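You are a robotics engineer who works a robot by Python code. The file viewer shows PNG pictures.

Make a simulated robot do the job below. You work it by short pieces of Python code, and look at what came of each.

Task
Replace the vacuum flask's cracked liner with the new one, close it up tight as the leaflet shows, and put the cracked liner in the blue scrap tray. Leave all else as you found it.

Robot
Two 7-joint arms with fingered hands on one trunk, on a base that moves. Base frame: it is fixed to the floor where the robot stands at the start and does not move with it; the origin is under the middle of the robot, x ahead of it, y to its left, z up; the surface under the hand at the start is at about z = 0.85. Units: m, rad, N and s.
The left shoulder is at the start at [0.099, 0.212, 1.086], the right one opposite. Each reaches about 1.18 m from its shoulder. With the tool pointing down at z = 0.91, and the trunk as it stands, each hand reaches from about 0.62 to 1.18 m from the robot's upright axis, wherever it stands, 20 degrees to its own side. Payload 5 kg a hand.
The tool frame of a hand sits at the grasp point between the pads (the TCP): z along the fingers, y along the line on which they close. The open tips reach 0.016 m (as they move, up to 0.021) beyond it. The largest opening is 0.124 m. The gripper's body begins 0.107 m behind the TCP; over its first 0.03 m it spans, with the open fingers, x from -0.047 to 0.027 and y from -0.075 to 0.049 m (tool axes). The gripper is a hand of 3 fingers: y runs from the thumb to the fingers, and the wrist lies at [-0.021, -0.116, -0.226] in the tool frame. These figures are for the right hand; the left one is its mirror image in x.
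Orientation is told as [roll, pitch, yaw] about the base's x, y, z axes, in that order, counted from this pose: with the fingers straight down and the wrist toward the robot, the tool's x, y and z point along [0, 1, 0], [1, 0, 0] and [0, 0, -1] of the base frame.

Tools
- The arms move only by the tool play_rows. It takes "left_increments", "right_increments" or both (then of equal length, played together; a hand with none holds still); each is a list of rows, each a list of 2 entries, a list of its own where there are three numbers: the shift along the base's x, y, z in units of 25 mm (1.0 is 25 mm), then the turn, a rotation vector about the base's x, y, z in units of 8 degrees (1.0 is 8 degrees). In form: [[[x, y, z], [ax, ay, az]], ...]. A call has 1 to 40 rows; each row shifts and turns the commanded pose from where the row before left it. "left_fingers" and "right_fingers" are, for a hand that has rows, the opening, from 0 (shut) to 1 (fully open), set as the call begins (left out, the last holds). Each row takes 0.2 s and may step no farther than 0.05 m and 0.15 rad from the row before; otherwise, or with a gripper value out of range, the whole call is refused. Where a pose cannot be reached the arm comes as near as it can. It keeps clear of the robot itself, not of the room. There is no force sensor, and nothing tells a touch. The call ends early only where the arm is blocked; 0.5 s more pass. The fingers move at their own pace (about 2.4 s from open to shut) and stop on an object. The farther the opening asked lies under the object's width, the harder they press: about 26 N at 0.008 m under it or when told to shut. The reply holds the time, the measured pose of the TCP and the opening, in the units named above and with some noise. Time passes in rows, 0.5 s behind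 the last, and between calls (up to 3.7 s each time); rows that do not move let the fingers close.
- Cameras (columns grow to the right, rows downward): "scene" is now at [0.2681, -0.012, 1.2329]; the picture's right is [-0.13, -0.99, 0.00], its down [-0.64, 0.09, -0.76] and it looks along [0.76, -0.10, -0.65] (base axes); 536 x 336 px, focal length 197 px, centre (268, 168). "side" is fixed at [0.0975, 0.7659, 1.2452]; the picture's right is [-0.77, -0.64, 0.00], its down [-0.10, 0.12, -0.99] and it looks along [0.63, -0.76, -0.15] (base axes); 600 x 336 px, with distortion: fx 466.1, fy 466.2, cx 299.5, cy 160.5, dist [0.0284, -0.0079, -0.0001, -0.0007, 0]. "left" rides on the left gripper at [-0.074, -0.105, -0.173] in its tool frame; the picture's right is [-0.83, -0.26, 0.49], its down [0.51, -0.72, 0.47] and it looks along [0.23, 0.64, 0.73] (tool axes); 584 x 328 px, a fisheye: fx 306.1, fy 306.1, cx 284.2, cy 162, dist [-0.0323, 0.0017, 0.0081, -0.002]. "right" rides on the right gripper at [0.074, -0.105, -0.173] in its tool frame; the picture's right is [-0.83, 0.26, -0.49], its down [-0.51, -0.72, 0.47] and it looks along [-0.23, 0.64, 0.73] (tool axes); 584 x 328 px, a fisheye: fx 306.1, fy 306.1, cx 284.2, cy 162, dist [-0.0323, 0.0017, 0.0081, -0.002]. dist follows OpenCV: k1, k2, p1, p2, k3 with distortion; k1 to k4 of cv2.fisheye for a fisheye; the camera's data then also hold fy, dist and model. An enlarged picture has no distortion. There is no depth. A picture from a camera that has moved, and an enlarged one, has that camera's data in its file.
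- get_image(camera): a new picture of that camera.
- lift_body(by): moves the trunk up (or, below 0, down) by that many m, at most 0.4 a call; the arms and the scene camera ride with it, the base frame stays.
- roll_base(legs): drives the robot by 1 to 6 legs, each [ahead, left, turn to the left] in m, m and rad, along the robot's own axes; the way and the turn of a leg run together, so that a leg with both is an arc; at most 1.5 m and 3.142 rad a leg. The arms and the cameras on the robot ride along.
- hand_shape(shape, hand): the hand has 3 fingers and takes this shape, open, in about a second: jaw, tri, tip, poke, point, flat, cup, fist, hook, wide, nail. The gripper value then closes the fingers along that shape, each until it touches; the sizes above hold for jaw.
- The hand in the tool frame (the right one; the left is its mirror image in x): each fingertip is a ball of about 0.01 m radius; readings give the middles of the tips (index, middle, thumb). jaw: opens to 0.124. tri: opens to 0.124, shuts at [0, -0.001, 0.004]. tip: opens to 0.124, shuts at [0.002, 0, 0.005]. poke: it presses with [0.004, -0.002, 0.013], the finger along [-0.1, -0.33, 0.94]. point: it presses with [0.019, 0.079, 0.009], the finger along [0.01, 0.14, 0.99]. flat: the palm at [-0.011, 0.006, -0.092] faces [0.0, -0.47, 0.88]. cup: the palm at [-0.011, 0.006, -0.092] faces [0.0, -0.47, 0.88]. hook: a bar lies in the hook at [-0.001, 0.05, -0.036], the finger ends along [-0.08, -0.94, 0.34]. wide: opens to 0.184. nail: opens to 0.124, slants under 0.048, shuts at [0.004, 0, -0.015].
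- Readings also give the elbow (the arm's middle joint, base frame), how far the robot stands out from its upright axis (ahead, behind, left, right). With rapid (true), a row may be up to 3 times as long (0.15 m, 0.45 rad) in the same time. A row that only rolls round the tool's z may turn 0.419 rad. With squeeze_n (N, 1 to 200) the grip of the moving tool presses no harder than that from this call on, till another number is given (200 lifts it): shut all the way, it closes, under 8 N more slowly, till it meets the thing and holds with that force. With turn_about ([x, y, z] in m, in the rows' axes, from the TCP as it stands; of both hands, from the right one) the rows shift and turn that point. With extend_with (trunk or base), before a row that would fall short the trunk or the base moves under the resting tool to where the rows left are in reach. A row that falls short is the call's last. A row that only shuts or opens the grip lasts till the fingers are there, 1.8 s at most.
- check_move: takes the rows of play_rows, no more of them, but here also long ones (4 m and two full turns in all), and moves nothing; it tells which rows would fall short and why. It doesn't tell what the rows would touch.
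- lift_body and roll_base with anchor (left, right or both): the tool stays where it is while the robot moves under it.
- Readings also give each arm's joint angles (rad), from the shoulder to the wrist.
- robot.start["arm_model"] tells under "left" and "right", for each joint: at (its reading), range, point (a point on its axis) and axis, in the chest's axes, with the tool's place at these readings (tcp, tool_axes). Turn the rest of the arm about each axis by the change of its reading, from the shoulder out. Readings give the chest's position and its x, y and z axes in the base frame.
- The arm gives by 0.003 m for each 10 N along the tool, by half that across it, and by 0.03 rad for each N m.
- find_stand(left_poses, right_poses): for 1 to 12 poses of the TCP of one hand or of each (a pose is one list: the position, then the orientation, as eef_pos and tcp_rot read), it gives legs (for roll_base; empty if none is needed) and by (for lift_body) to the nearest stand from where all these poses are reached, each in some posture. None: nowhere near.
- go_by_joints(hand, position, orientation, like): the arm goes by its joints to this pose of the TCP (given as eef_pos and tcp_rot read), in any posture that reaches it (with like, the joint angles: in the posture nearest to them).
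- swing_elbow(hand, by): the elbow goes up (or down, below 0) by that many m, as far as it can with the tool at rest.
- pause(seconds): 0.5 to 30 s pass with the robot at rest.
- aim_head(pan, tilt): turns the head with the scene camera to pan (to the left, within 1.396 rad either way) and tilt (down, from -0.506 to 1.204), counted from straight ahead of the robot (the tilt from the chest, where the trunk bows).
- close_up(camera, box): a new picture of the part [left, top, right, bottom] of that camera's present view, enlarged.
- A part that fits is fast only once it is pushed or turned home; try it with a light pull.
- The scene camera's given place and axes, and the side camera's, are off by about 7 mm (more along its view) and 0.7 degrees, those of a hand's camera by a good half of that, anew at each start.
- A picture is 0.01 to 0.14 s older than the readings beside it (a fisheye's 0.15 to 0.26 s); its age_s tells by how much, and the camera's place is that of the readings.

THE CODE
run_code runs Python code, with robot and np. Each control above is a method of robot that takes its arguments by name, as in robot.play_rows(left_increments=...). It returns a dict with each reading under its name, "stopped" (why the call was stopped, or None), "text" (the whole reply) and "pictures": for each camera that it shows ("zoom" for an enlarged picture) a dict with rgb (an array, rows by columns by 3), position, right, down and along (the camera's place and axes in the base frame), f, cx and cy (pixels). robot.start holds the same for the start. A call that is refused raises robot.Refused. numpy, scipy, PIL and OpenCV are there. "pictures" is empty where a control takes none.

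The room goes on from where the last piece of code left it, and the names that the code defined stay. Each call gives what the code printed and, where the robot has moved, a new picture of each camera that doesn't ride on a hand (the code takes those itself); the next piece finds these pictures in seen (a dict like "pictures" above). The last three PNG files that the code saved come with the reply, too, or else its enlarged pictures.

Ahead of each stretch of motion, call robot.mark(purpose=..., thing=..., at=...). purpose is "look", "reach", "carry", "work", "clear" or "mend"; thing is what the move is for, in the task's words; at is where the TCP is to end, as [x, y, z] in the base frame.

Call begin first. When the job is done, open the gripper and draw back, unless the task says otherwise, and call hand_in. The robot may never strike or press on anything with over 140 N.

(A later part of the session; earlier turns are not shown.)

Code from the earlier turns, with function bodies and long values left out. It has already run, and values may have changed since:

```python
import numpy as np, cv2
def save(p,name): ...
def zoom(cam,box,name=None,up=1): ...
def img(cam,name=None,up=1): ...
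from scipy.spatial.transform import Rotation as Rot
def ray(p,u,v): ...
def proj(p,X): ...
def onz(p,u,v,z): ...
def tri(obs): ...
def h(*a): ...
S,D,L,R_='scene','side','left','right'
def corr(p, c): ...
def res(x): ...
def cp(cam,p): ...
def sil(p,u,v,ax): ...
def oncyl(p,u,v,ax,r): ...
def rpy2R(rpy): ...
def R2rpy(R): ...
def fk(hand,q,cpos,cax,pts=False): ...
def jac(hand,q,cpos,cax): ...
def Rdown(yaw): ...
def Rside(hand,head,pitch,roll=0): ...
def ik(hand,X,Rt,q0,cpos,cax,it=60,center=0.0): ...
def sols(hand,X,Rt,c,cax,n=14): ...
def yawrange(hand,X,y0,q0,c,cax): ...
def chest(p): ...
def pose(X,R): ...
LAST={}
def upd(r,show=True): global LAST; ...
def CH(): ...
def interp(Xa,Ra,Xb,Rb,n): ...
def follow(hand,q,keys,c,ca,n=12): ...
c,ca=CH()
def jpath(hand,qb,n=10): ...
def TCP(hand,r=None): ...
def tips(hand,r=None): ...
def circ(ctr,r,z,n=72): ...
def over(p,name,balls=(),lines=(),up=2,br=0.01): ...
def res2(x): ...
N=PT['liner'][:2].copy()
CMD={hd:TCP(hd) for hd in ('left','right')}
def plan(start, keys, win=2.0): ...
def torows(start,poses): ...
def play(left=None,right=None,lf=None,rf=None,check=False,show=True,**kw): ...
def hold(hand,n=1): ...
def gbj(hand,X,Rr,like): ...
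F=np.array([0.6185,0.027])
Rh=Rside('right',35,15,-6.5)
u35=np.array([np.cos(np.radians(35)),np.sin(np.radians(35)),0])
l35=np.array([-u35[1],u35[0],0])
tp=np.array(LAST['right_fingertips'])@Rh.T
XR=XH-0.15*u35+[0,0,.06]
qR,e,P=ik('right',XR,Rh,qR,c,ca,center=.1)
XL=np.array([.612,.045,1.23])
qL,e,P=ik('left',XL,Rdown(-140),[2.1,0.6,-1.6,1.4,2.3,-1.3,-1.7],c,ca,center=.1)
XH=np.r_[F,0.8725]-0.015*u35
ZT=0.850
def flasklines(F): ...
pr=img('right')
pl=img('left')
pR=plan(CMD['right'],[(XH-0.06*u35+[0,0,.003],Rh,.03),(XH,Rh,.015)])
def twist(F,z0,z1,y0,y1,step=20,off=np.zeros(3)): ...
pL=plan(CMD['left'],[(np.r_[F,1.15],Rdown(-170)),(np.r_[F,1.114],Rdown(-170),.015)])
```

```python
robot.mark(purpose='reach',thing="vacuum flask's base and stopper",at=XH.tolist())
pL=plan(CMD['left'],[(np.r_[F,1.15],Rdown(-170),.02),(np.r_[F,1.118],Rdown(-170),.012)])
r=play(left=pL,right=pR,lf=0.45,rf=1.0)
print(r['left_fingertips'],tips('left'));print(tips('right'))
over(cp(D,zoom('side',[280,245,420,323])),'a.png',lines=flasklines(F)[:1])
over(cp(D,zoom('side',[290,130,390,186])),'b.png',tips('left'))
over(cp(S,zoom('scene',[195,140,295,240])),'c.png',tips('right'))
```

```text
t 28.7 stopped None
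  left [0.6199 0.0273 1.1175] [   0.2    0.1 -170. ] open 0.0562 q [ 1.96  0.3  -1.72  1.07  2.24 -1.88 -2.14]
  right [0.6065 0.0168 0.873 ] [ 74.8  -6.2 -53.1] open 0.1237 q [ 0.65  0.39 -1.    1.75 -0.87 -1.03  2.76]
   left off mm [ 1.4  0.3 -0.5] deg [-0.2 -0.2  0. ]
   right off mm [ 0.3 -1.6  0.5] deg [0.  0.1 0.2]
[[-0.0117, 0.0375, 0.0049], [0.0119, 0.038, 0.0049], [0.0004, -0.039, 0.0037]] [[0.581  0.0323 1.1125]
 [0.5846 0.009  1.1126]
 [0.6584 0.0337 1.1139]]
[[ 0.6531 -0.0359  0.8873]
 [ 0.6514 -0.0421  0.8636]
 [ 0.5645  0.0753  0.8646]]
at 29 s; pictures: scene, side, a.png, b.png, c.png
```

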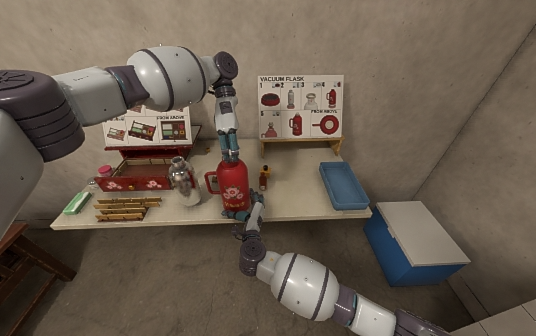

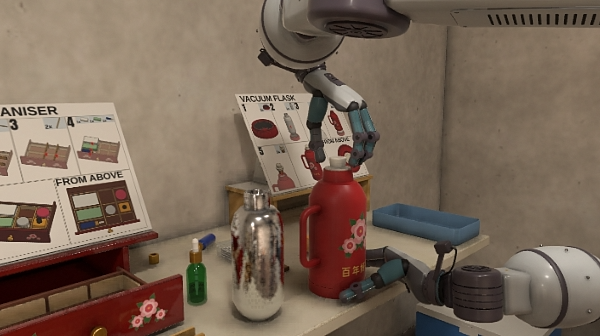

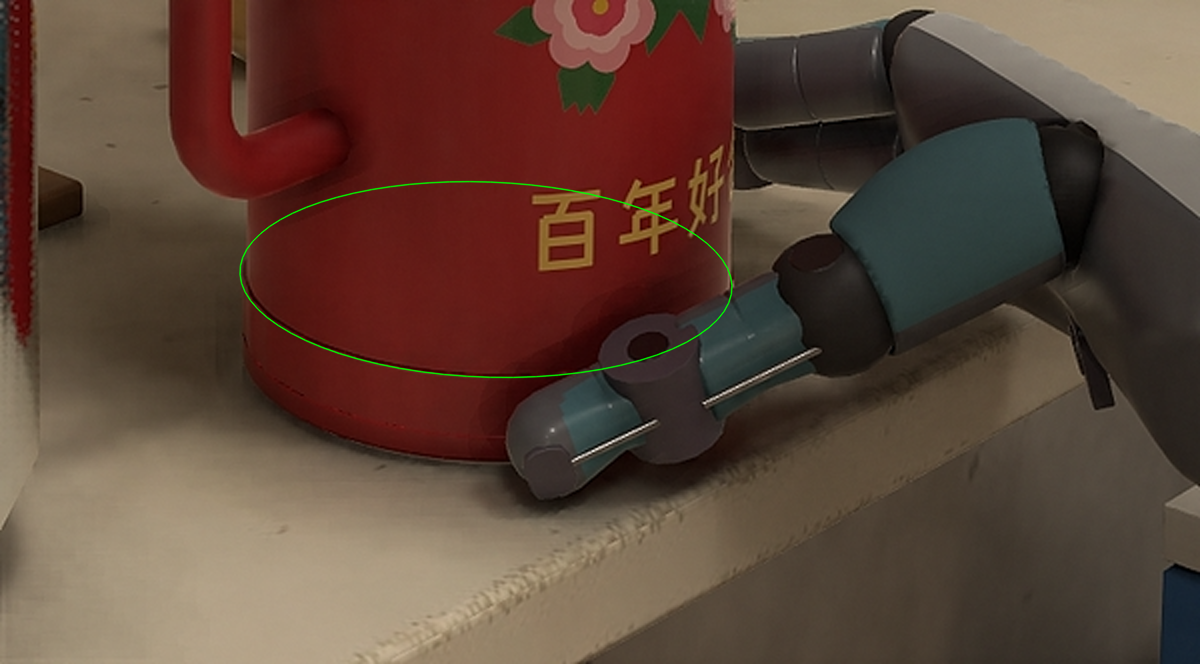

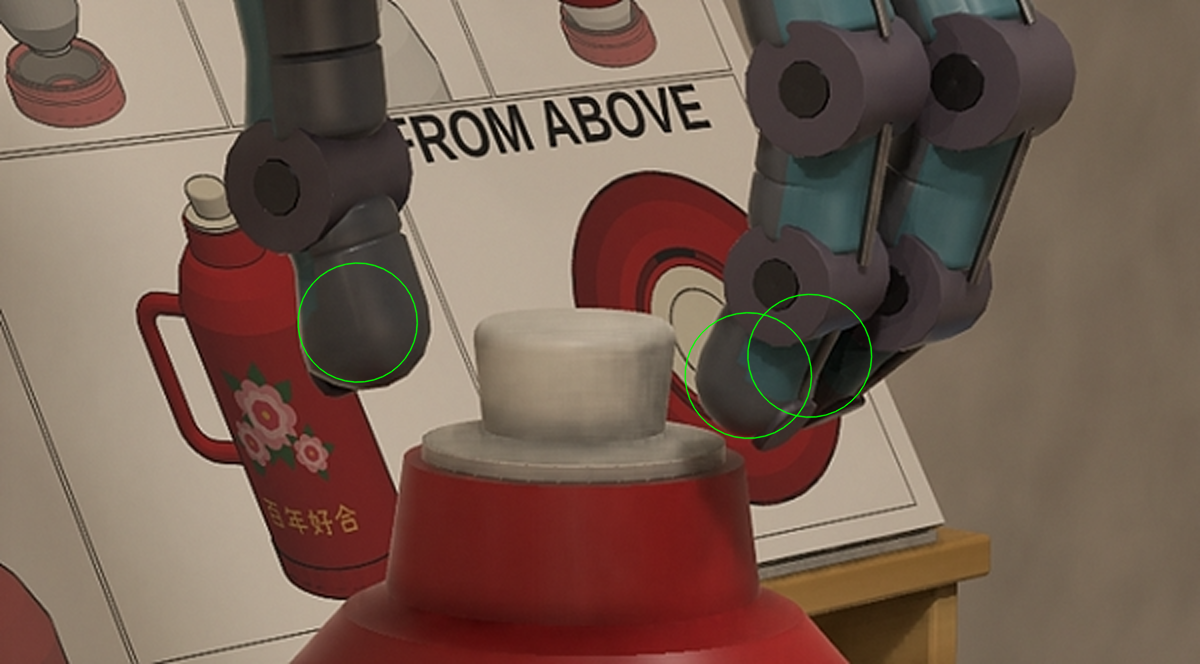

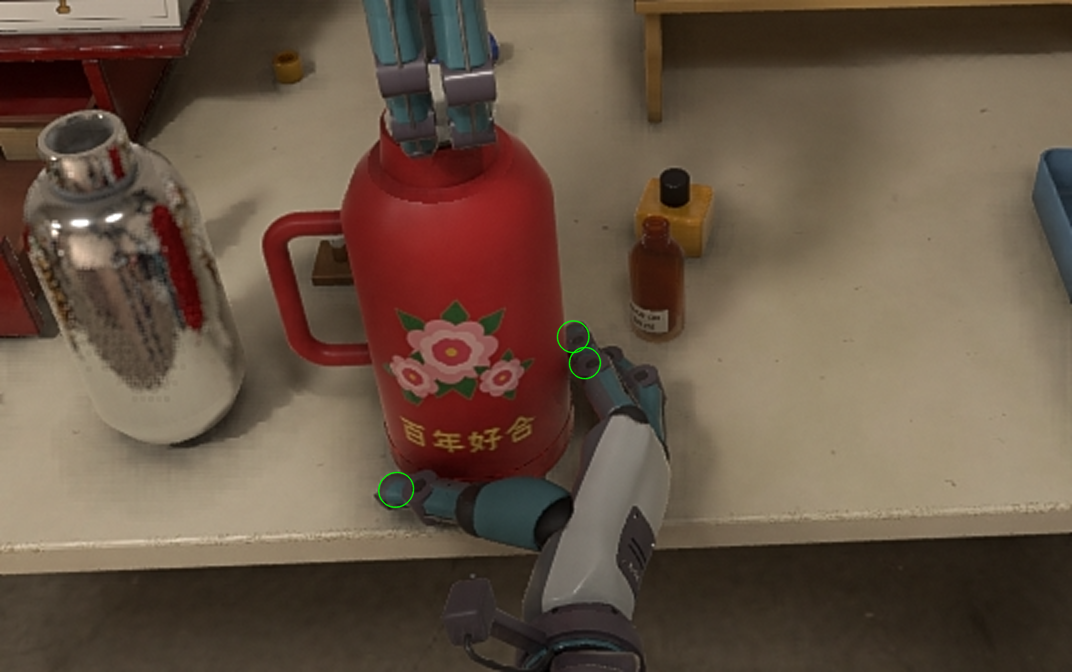

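```python
robot.mark(purpose='work',thing='stopper',at=[F[0],F[1],1.115])
offk=np.array([0,.001,0])
r=play(right=hold('right',2),rf=0.0,squeeze_n=15,show=False)
r=play(left=[(np.r_[F,1.115]-Rdown(-170)@offk,Rdown(-170))]+[(np.r_[F,1.115]-Rdown(-170)@offk,Rdown(-170))]*3,lf=0.0,squeeze_n=200)
print(r['left_fingertips'],r['right_fingertips']);print(tips('left'),tips('right'))
print('radial',np.linalg.norm(tips('left')[:,:2]-F,axis=1),np.linalg.norm(tips('right')[:,:2]-F,axis=1))
over(cp(D,zoom('side',[280,245,420,323])),'a.png',lines=flasklines(F)[:1])
over(cp(D,zoom('side',[290,130,390,186])),'b.png')
```

```text
t 31.4 stopped None
  left [0.6188 0.0278 1.1146] [   0.2    0.1 -170. ] open 0.0263 q [ 1.96  0.3  -1.72  1.07  2.24 -1.87 -2.14]
  right [0.6066 0.0171 0.8729] [ 74.7  -6.2 -53.2] open 0.1054 q [ 0.65  0.39 -1.    1.75 -0.87 -1.04  2.75]
   left off mm [-0.7  0.6 -0.4] deg [-0.2 -0.2  0. ]
[[-0.0119, 0.0213, 0.0045], [0.0113, 0.0212, 0.0054], [0.0011, -0.0268, 0.0033]] [[0.0078, 0.0637, 0.005], [-0.017, 0.062, 0.0052], [0.0003, -0.0646, 0.0038]]
[[0.5958 0.0358 1.11  ]
 [0.5999 0.013  1.1092]
 [0.6454 0.0314 1.1114]] [[ 0.6497 -0.0289  0.8859]
 [ 0.6451 -0.0335  0.8619]
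 [ 0.5711  0.0707  0.8652]]
radial [0.0244 0.0233 0.0272] [0.064  0.0661 0.0644]
at 31 s; pictures: scene, side, a.png, b.png
```

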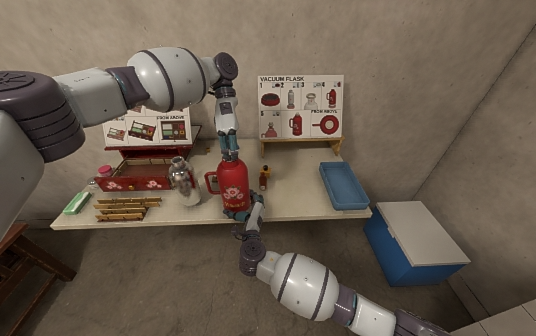

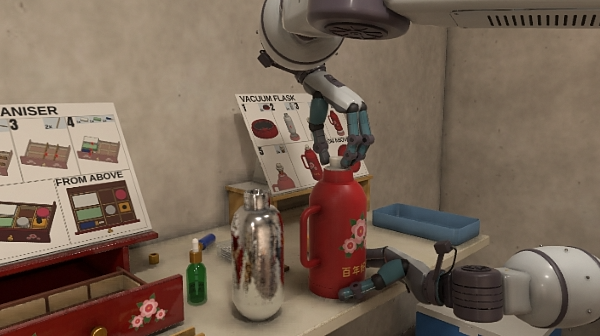

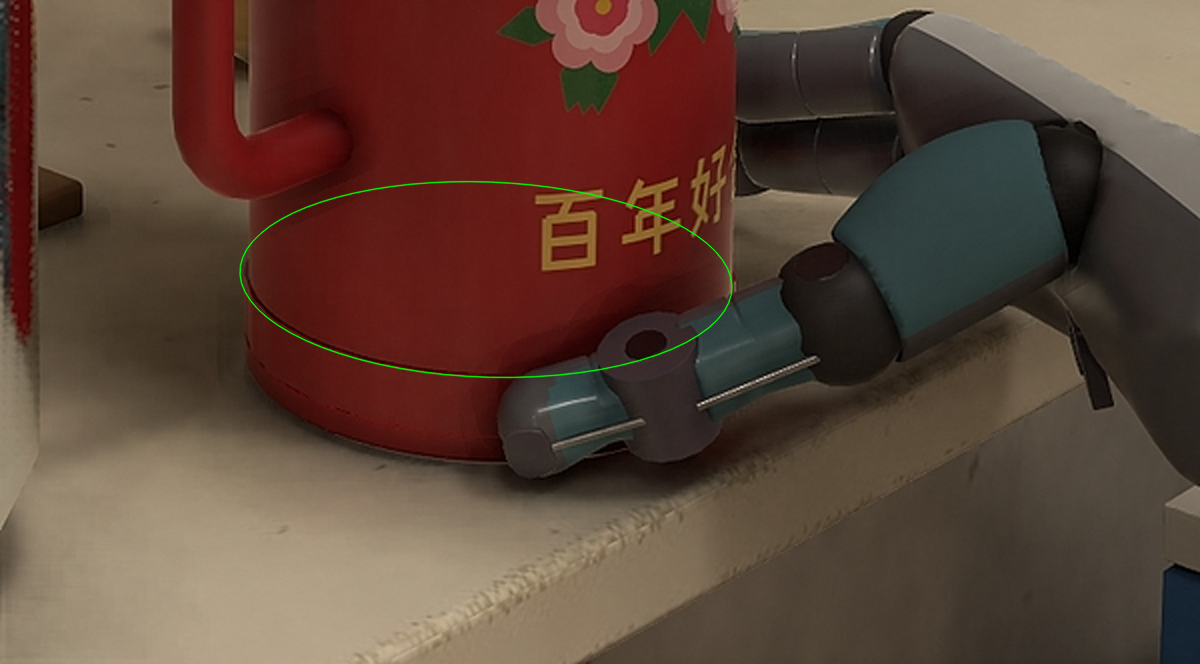

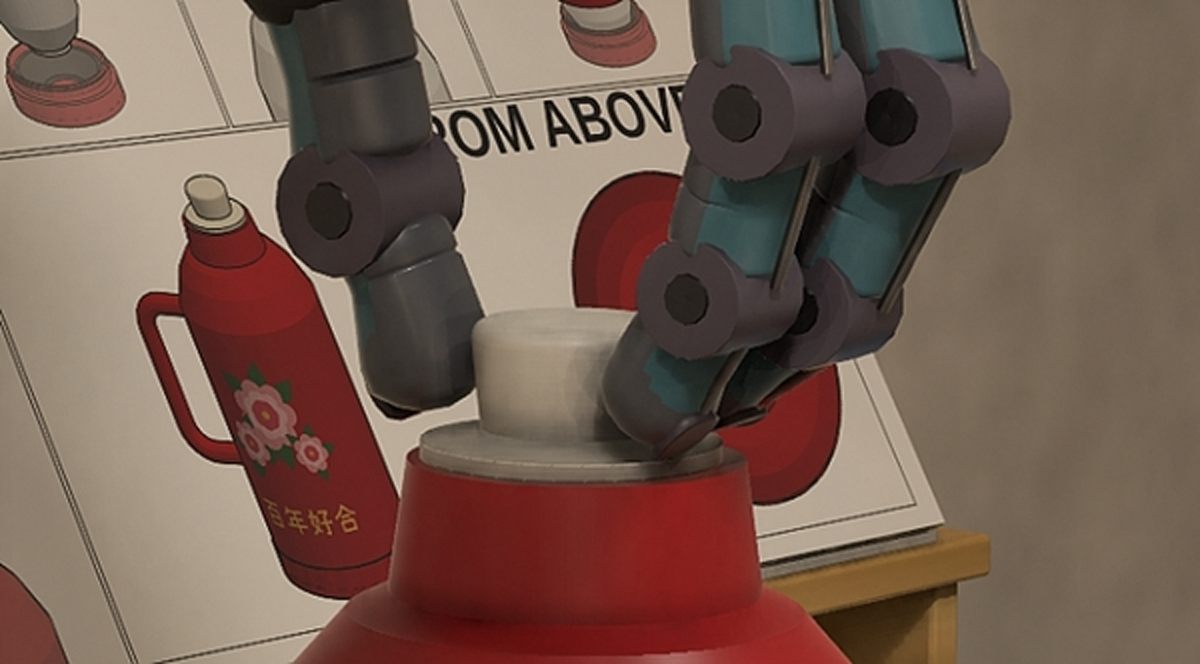

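```python
F=np.array([0.619,0.027]);offk=np.array([0,-.0003,0])
r=play(left=twist(F,1.115,1.1158,-170,-90,step=18,off=offk))
print(r['left_fingertips'])
over(cp(D,zoom('side',[280,245,420,323])),'a.png',lines=flasklines(F)[:1])
over(cp(D,zoom('side',[290,130,390,186])),'b.png')
```

```text
t 33.3 stopped None
  left [0.6191 0.0272 1.1166] [ -0.2  -0.1 -90. ] open 0.0224 q [ 2.06  0.63 -1.83  1.52  2.23 -0.97 -0.9 ]
  right [0.6065 0.017  0.8731] [ 74.7  -6.2 -53.2] open 0.1051 q [ 0.66  0.39 -1.01  1.75 -0.87 -1.04  2.76]
   left off mm [0.1 0.5 0.8] deg [-0.1  0.2  0. ]
[[-0.0127, 0.0193, 0.0051], [0.0129, 0.0192, 0.0042], [-0.0016, -0.0235, 0.0029]]
at 33 s; pictures: scene, side, a.png, b.png
```

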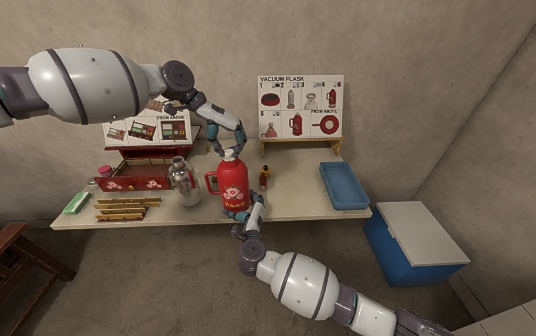

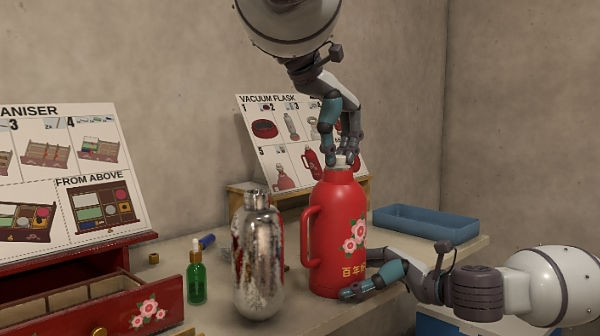

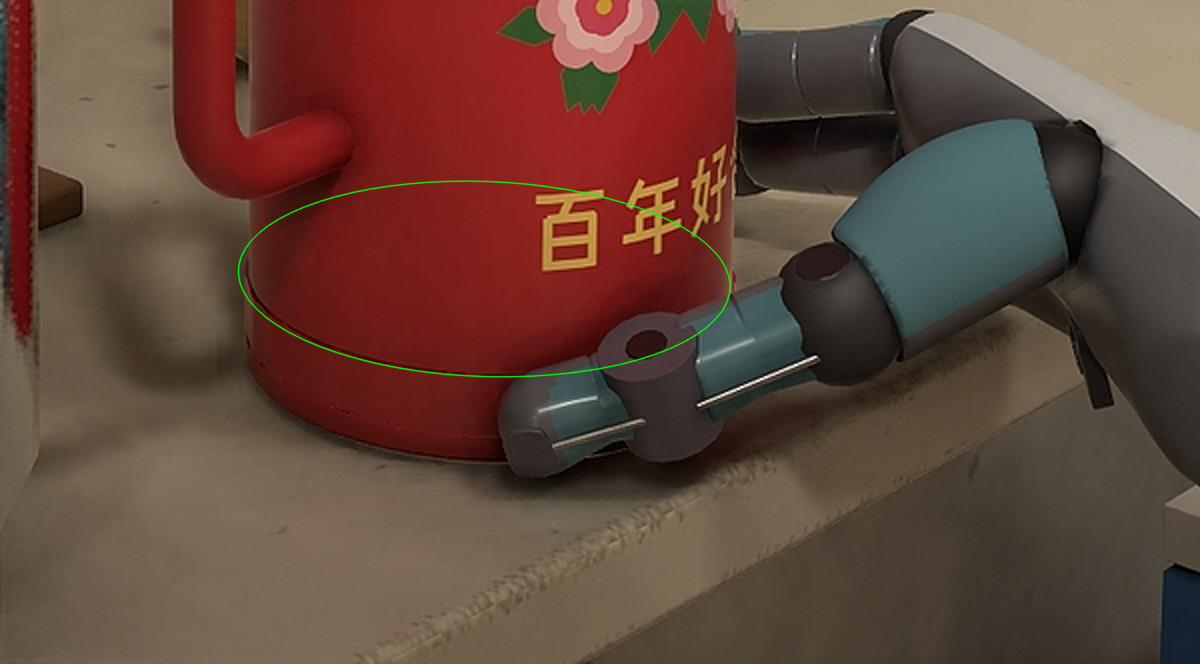

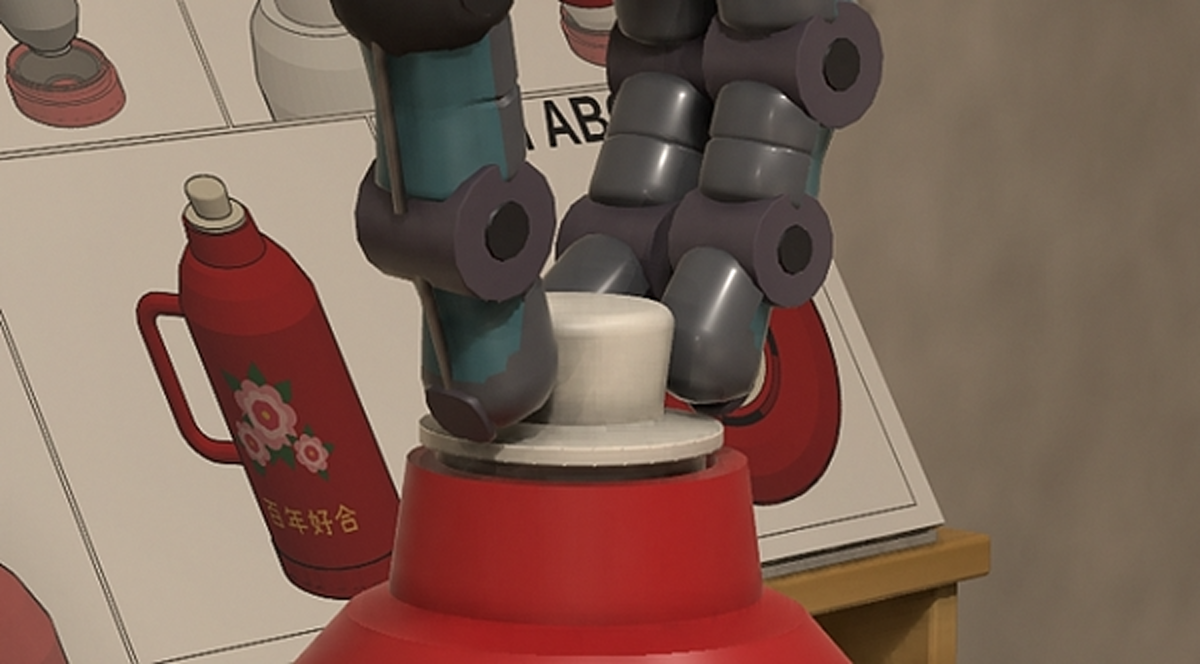

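```python
r=play(left=twist(F,1.1158,1.122,-90,-20,step=18,off=offk))
print(r['left_fingertips'])
over(cp(D,zoom('side',[280,245,420,323])),'a.png',lines=flasklines(F)[:1])
over(cp(D,zoom('side',[290,130,390,186])),'b.png')
```

```text
t 35.2 stopped None
  left [0.6183 0.0267 1.1212] [ -0.1   0.1 -20.1] open 0.0222 q [ 2.37  0.58 -2.18  1.87  1.27 -0.76  1.12]
  right [0.6068 0.0172 0.873 ] [ 74.8  -6.2 -53.1] open 0.1065 q [ 0.66  0.39 -1.01  1.75 -0.87 -1.04  2.76]
   left off mm [-1.  -0.2 -0.8] deg [-0.1  0.1 -0.1]
[[-0.0127, 0.0193, 0.0051], [0.0127, 0.0192, 0.0036], [0.0003, -0.0231, 0.0035]]
at 35 s; pictures: scene, side, a.png, b.png
```

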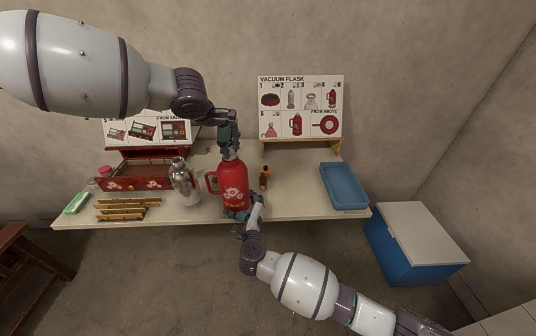

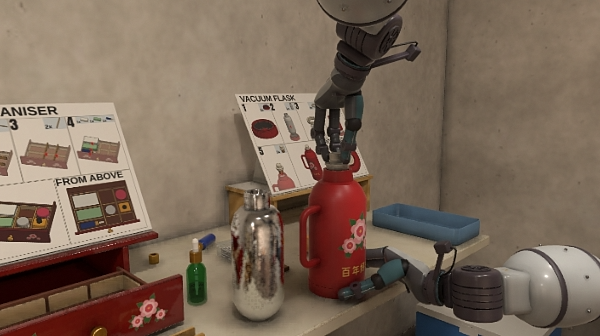

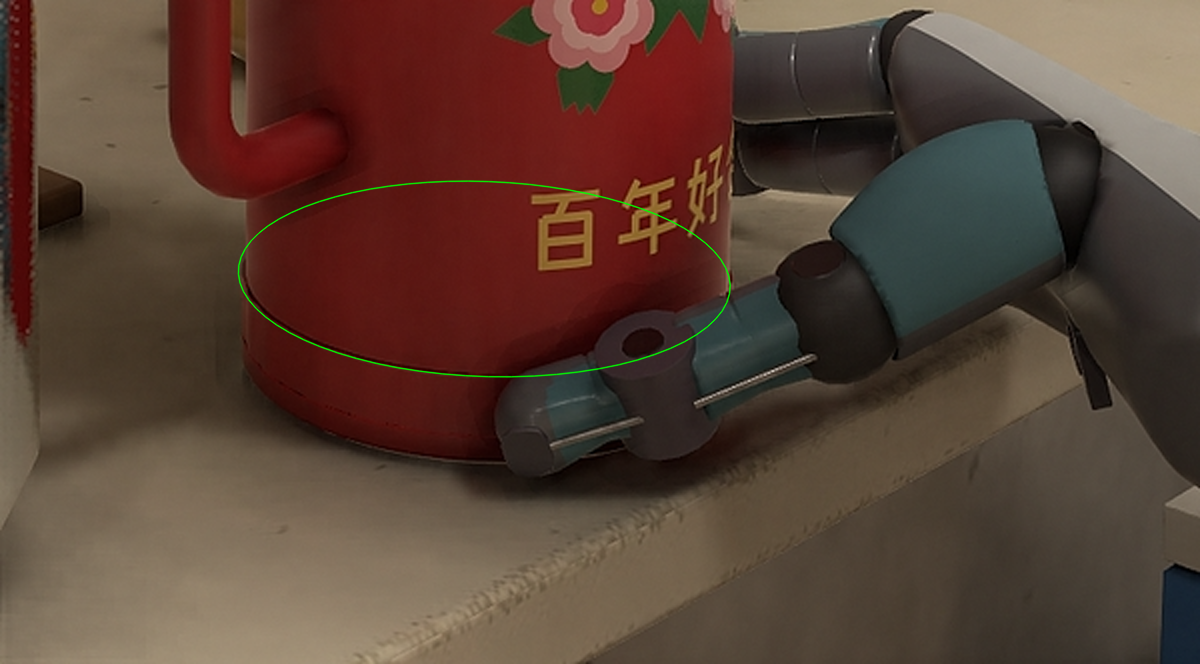

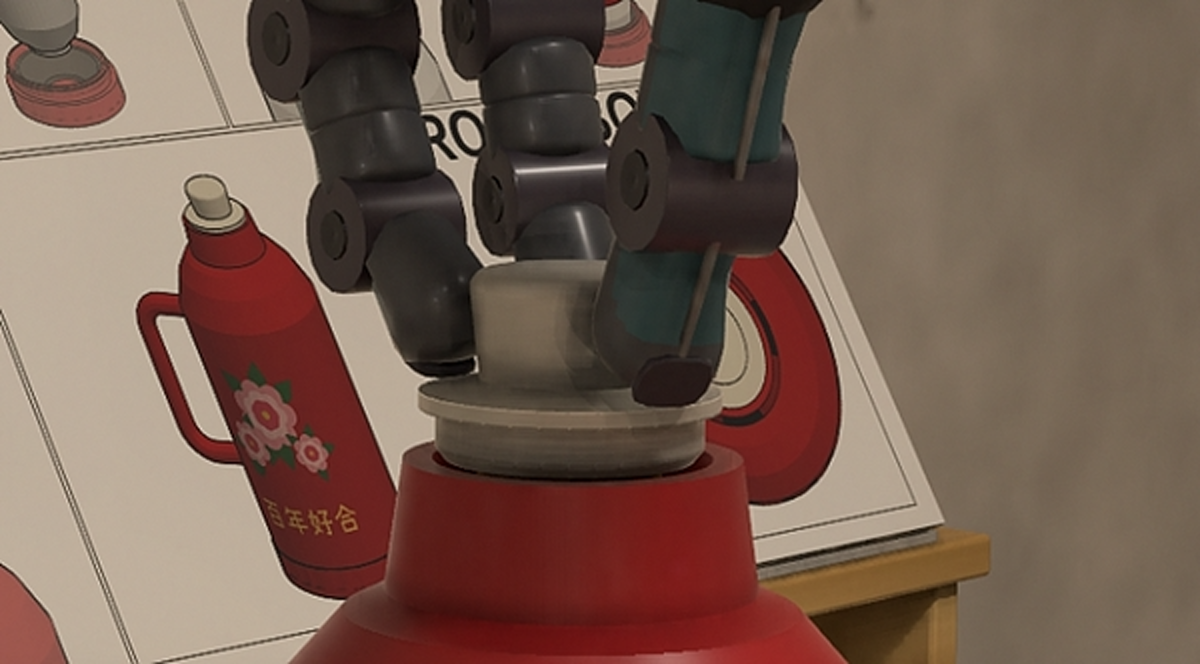

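```python
robot.mark(purpose='carry',thing='stopper',at=[.63,-.21,.9])
R20=Rdown(-20)
r=play(left=plan(CMD['left'],[(np.r_[F,1.175],R20,.015),(np.array([.62,-.03,1.175]),R20,.03)]))
zs=cp(D,zoom('side',[310,95,410,151]));over(zs,'a.png')
zs2=cp(S,zoom('scene',[205,115,285,175]));over(zs2,'b.png')
print(r['left_fingertips'])
```

```text
t 37.2 stopped None
  left [ 0.6193 -0.03    1.1756] [ -0.1   0.1 -20.1] open 0.0194 q [ 2.4   0.49 -2.11  1.82  1.37 -0.83  1.11]
  right [0.6075 0.0172 0.8711] [ 74.8  -6.2 -53.2] open 0.1059 q [ 0.65  0.39 -1.01  1.75 -0.87 -1.04  2.76]
   left off mm [-0.7  0.   0.6] deg [-0.   0.1 -0.1]
[[-0.0133, 0.0169, 0.0043], [0.0128, 0.0183, 0.0036], [-0.0004, -0.0216, 0.0032]]
at 37 s; pictures: scene, side, a.png, b.png
```

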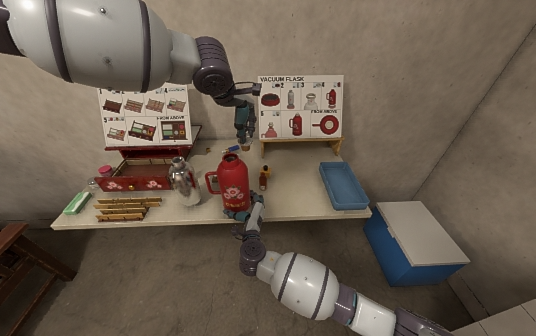

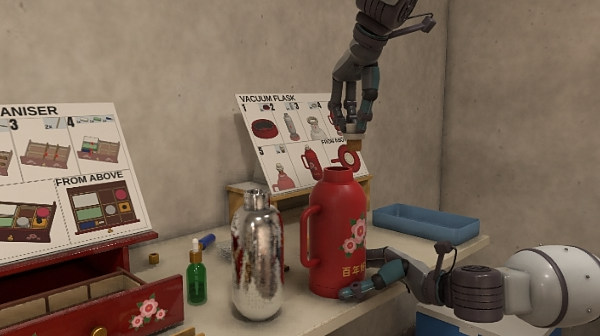

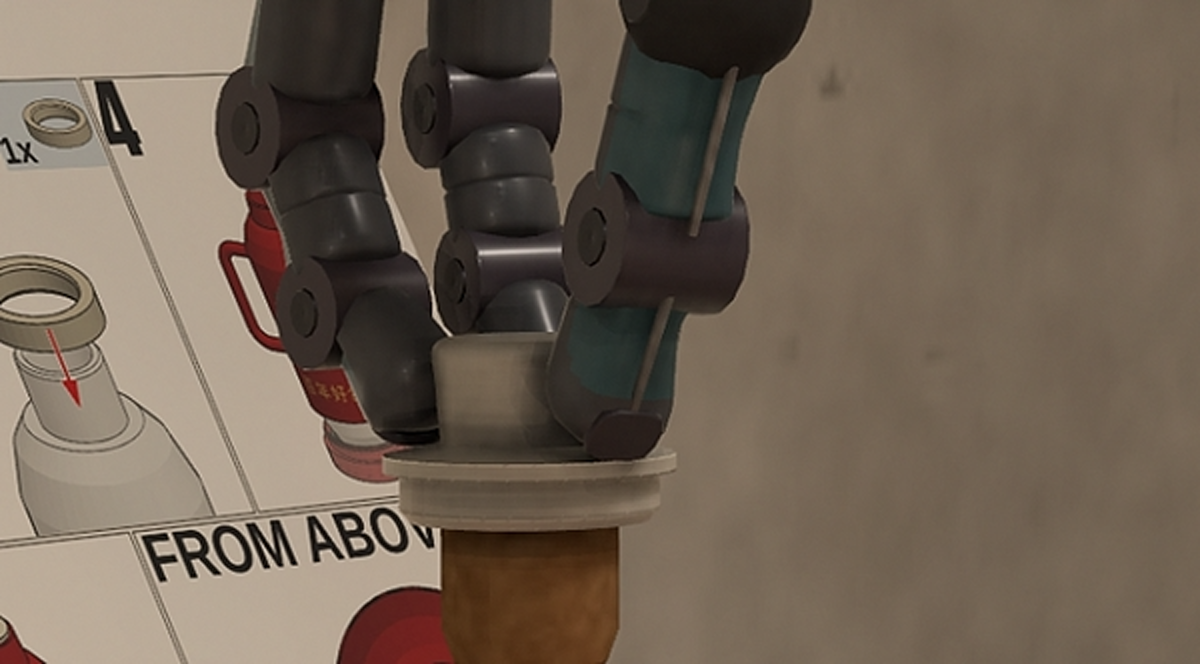

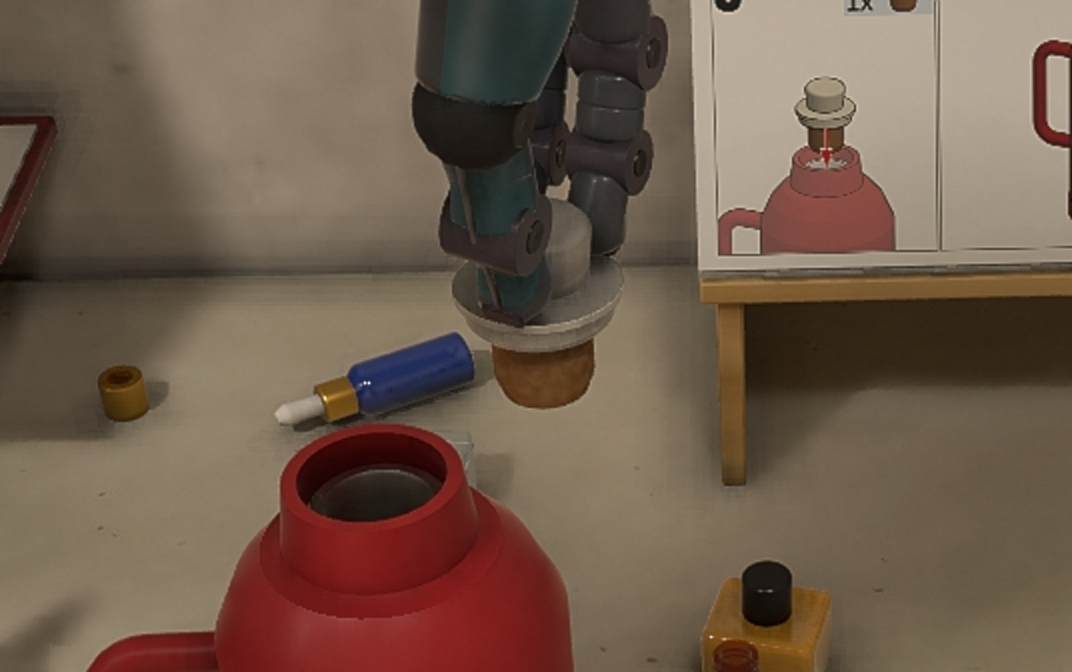

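```python
zs=cp(D,zoom('side',[310,115,400,165]));over(zs,'a.png')
```

```text
at 37 s; pictures: a.png
```

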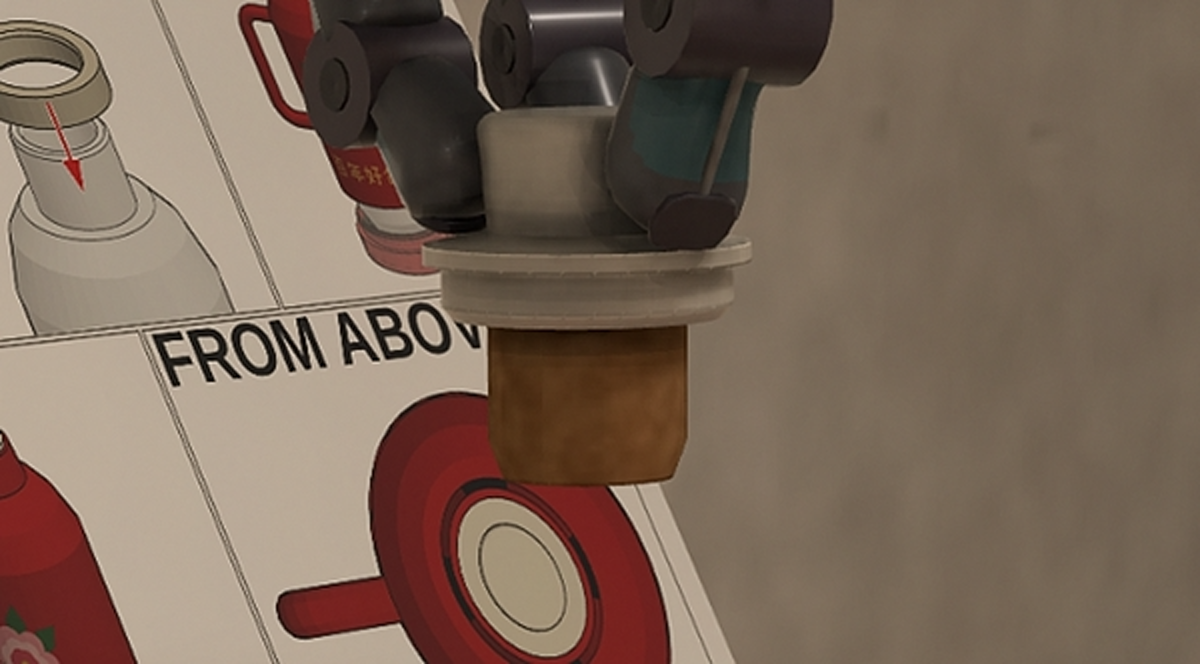

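```python
ax=np.array([.620,-.03])
for nm,u,v in [('flL',423,255),('flR',750,251),('skL',441,290),('skR',733,287),('corkL',488,400),('corkR',688,400),('botL',503,479),('botR',674,477),('top',560,110)]: print(nm,sil(zs,*h(u,v),ax))
zbot=np.mean([sil(zs,*h(503,479),ax)[1],sil(zs,*h(674,477),ax)[1]]); dS=1.175-zbot; print(dS)
SP=np.array([.63,-.215])
p=plan(CMD['left'],[(np.r_[.625,-.17,1.15],R20,.04),(np.r_[SP,1.0],R20,.04),(np.r_[SP,ZT+dS+.02],R20,.025),(np.r_[SP,ZT+dS-.0005],R20,.008)])
r=play(left=p,check=True)
```

```text
flL (-0.0246, 1.1573)
flR (0.0249, 1.1585)
skL (-0.0218, 1.152)
skR (0.0225, 1.1529)
corkL (-0.0144, 1.1351)
corkR (0.016, 1.1355)
botL (-0.0119, 1.1229)
botR (0.0141, 1.1236)
top (-0.0042, 1.1796)
0.05174999999999996
16 rows: every row is in reach
left fingertips at the last pose, as now bent (base frame): [[0.641, -0.233, 0.897], [0.651, -0.209, 0.898], [0.61, -0.208, 0.899]]
at 37 s; pictures: scene, side
```

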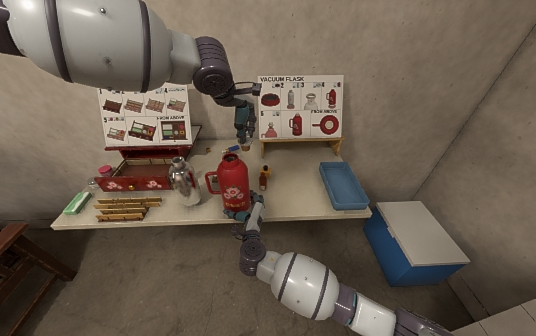

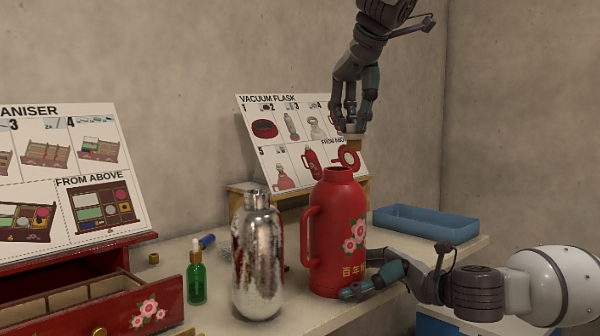

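```python
robot.mark(purpose='carry',thing='stopper',at=[SP[0],SP[1],ZT+dS])
r=play(left=p)
over(cp(D,zoom('side',[360,205,460,261])),'a.png',lines=[circ(SP,.013,ZT)])
over(cp(R_,img('right')),'b.png',lines=[circ(SP,.013,ZT)])
```

```text
t 40.6 stopped None
  left [ 0.6275 -0.2142  0.9026] [ -0.1   0.1 -20.1] open 0.0188 q [ 1.88  0.13 -2.03  1.48  0.9  -0.87  1.4 ]
  right [0.6078 0.0176 0.8715] [ 74.7  -5.8 -53.2] open 0.1067 q [ 0.65  0.39 -1.01  1.75 -0.87 -1.04  2.76]
   left off mm [-2.5  0.8  1.3] deg [-0.   0.1 -0.1]
at 41 s; pictures: scene, side, a.png, b.png
```

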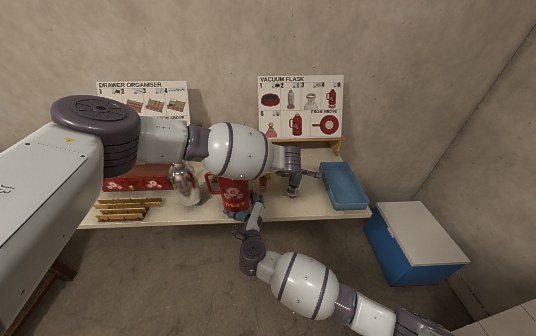

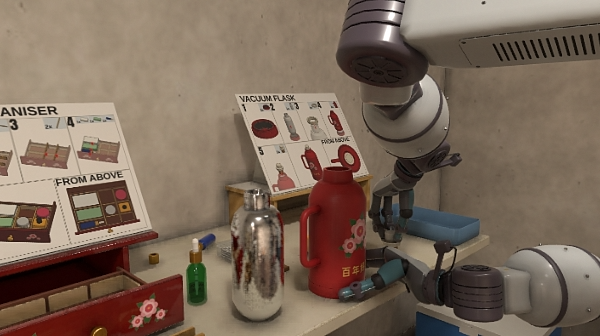

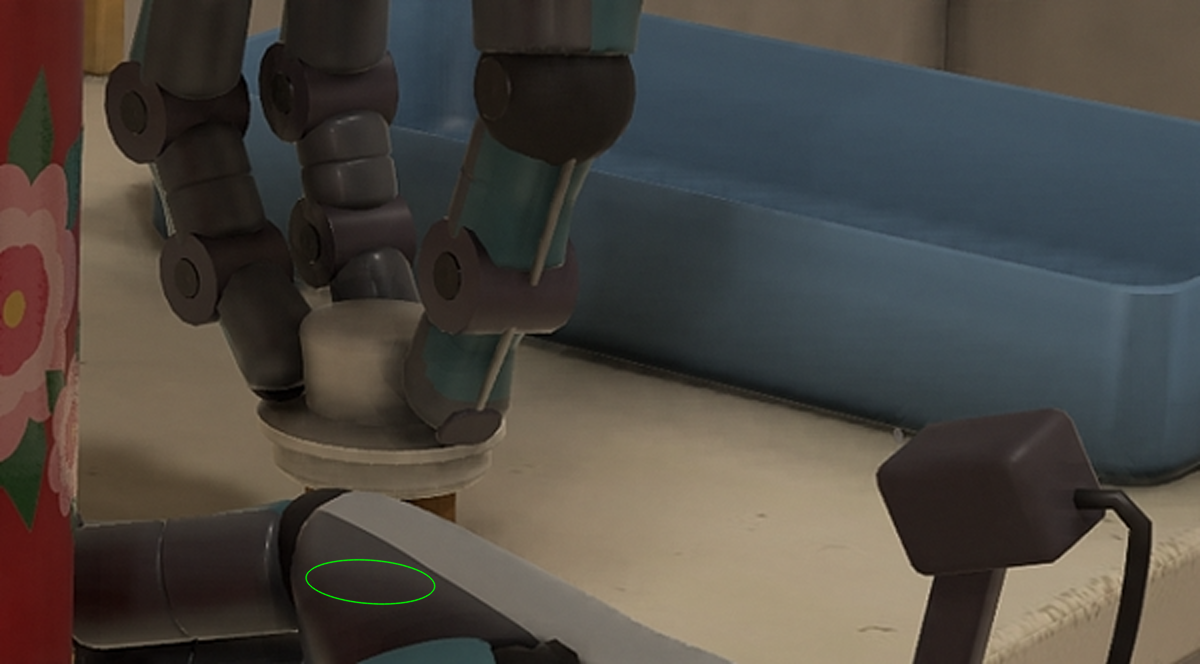

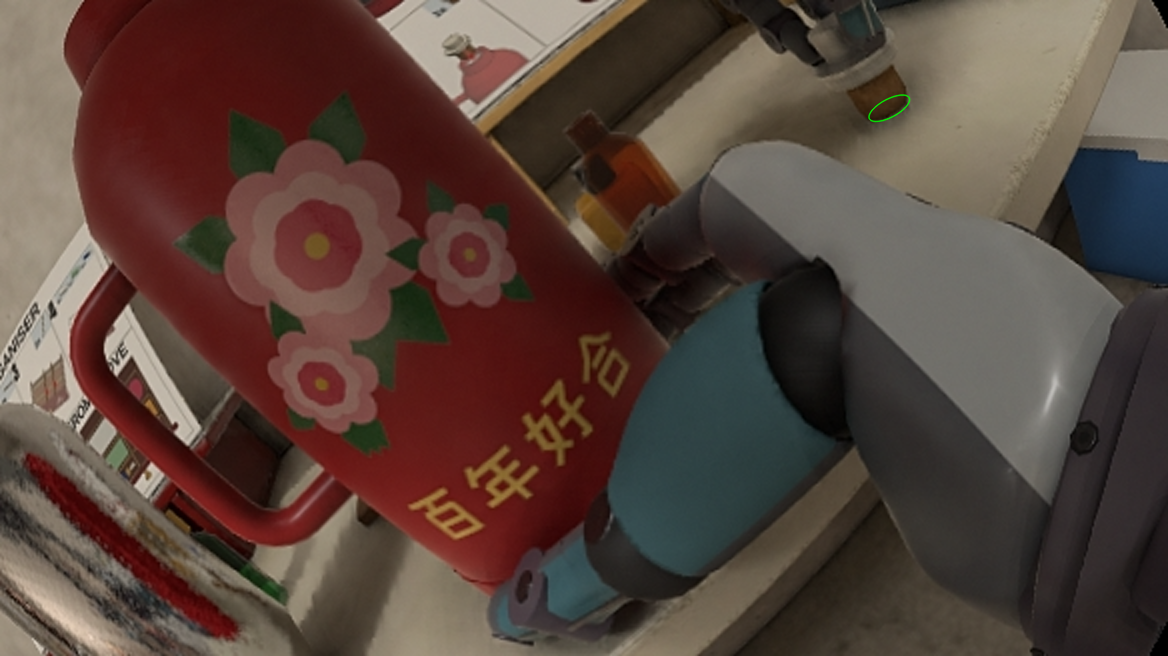

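```python
robot.mark(purpose='clear',thing='stopper',at=[SP[0],SP[1],1.0])
r=play(left=hold('left',1),lf=0.42,show=False)
SPz=CMD['left'][0][2]
offn=np.array([0,.001,0])
R170=Rdown(-170)
p=plan(CMD['left'],[(np.r_[SP,1.02],R20,.04),(np.array([.62,-.17,1.15]),Rdown(-40),.04),(np.array([.62,-.02,1.17]),Rdown(-130),.04),(np.r_[F,1.135]-R170@offn,R170,.03),(np.r_[F,1.0855]-R170@offn,R170,.015)])
play(left=p,check=True)
robot.mark(purpose='reach',thing="vacuum flask's shell",at=[F[0],F[1],1.0855])
r=play(left=p,lf=0.68)
print(r['left_fingertips'],tips('left'))
over(cp(D,zoom('side',[290,140,390,196])),'a.png')
over(cp(S,zoom('scene',[195,140,325,230])),'b.png',lines=[circ(SP,.013,ZT),circ(SP,.0165,ZT+.0565)])
```

```text
30 rows: every row is in reach
left fingertips at the last pose, as now bent (base frame): [[0.582, 0.033, 1.081], [0.586, 0.009, 1.081], [0.656, 0.033, 1.083]]
t 48.8 stopped None
  left [0.6194 0.0279 1.085 ] [   0.     0.  -169.8] open 0.0827 q [ 1.91  0.3  -1.69  1.06  2.18 -1.87 -2.14]
  right [0.6078 0.0175 0.8715] [ 74.7  -6.1 -53.2] open 0.1065 q [ 0.66  0.39 -1.01  1.75 -0.87 -1.04  2.76]
   left off mm [-0.6  0.7 -0.5] deg [0.  0.  0.2]
[[-0.0121, 0.0521, 0.0047], [0.0119, 0.052, 0.0045], [0.0004, -0.0533, 0.0039]] [[0.566  0.0306 1.0803]
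 [0.5703 0.007  1.0805]
 [0.6719 0.037  1.0811]]
at 49 s; pictures: scene, side, a.png, b.png
```

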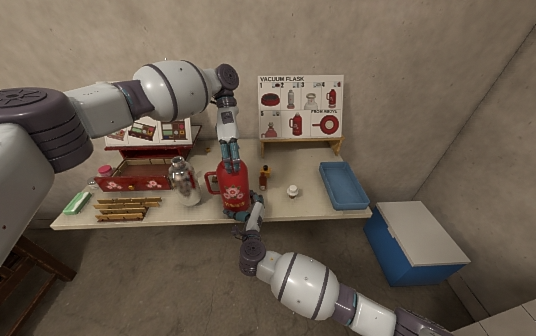

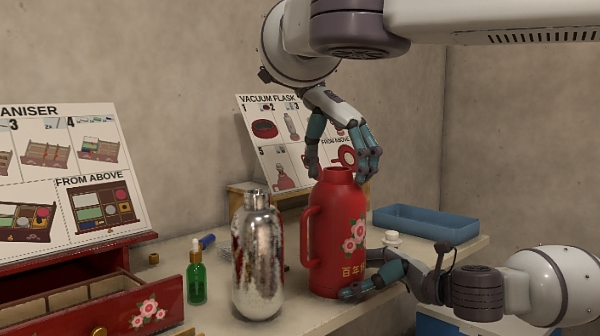

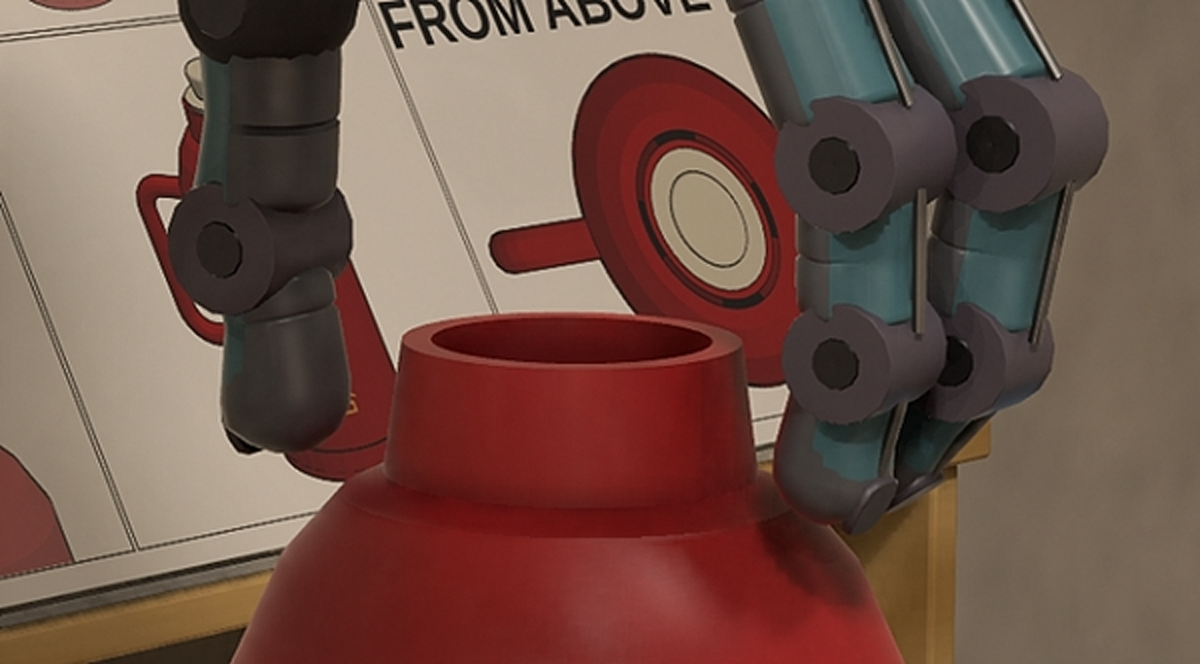

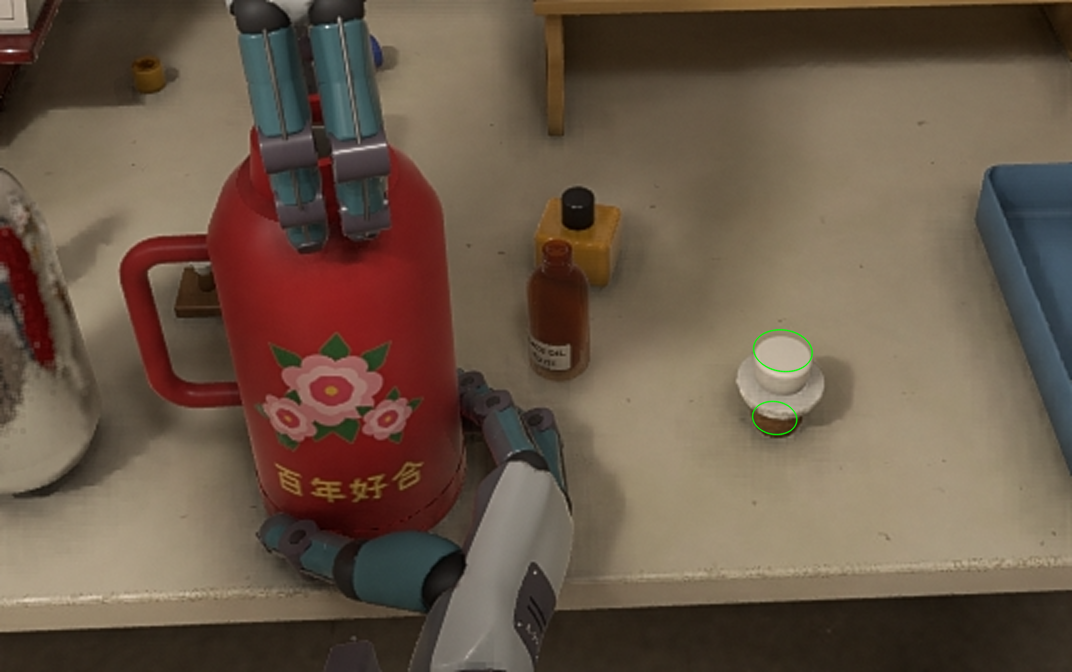

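```python
robot.mark(purpose='work',thing="vacuum flask's shell",at=[F[0],F[1],1.084])
r=play(left=hold('left',1),lf=0.0,show=False); print(r['left_opening'],r['left_fingertips'])
BOX=[296,262,376,307]
ref0=cp(D,zoom('side',BOX));over(ref0,'c.png')
r=play(left=twist(F,1.0845,1.084,-170,-100,step=12,off=offn))
print(r['left_fingertips'],r['right_fingertips'])
over(cp(D,zoom('side',BOX)),'a.png')
over(cp(S,zoom('scene',[195,140,295,230])),'b.png')
```

```text
0.0552 [[-0.0118, 0.0358, 0.0052], [0.0118, 0.0355, 0.0058], [0.0002, -0.0417, 0.0038]]
t 52.5 stopped None
  left [0.6189 0.0295 1.0879] [  -0.2   -0.4 -101.5] open 0.0424 q [ 1.94  0.6  -1.71  1.43  2.22 -1.13 -1.1 ]
  right [0.6054 0.0148 0.8723] [ 74.7  -5.8 -52.1] open 0.1029 q [ 0.66  0.4  -1.01  1.76 -0.85 -1.02  2.76]
   left off mm [-0.3  1.5  3.9] deg [-0.4  0.3 -1.5]
[[-0.0128, 0.0262, 0.0044], [0.0116, 0.0331, 0.0055], [0.0118, -0.0359, 0.0022]] [[0.0082, 0.0627, 0.0041], [-0.015, 0.0597, 0.0047], [-0.0023, -0.0606, 0.0038]]
at 53 s; pictures: scene, side, c.png, a.png, b.png
```

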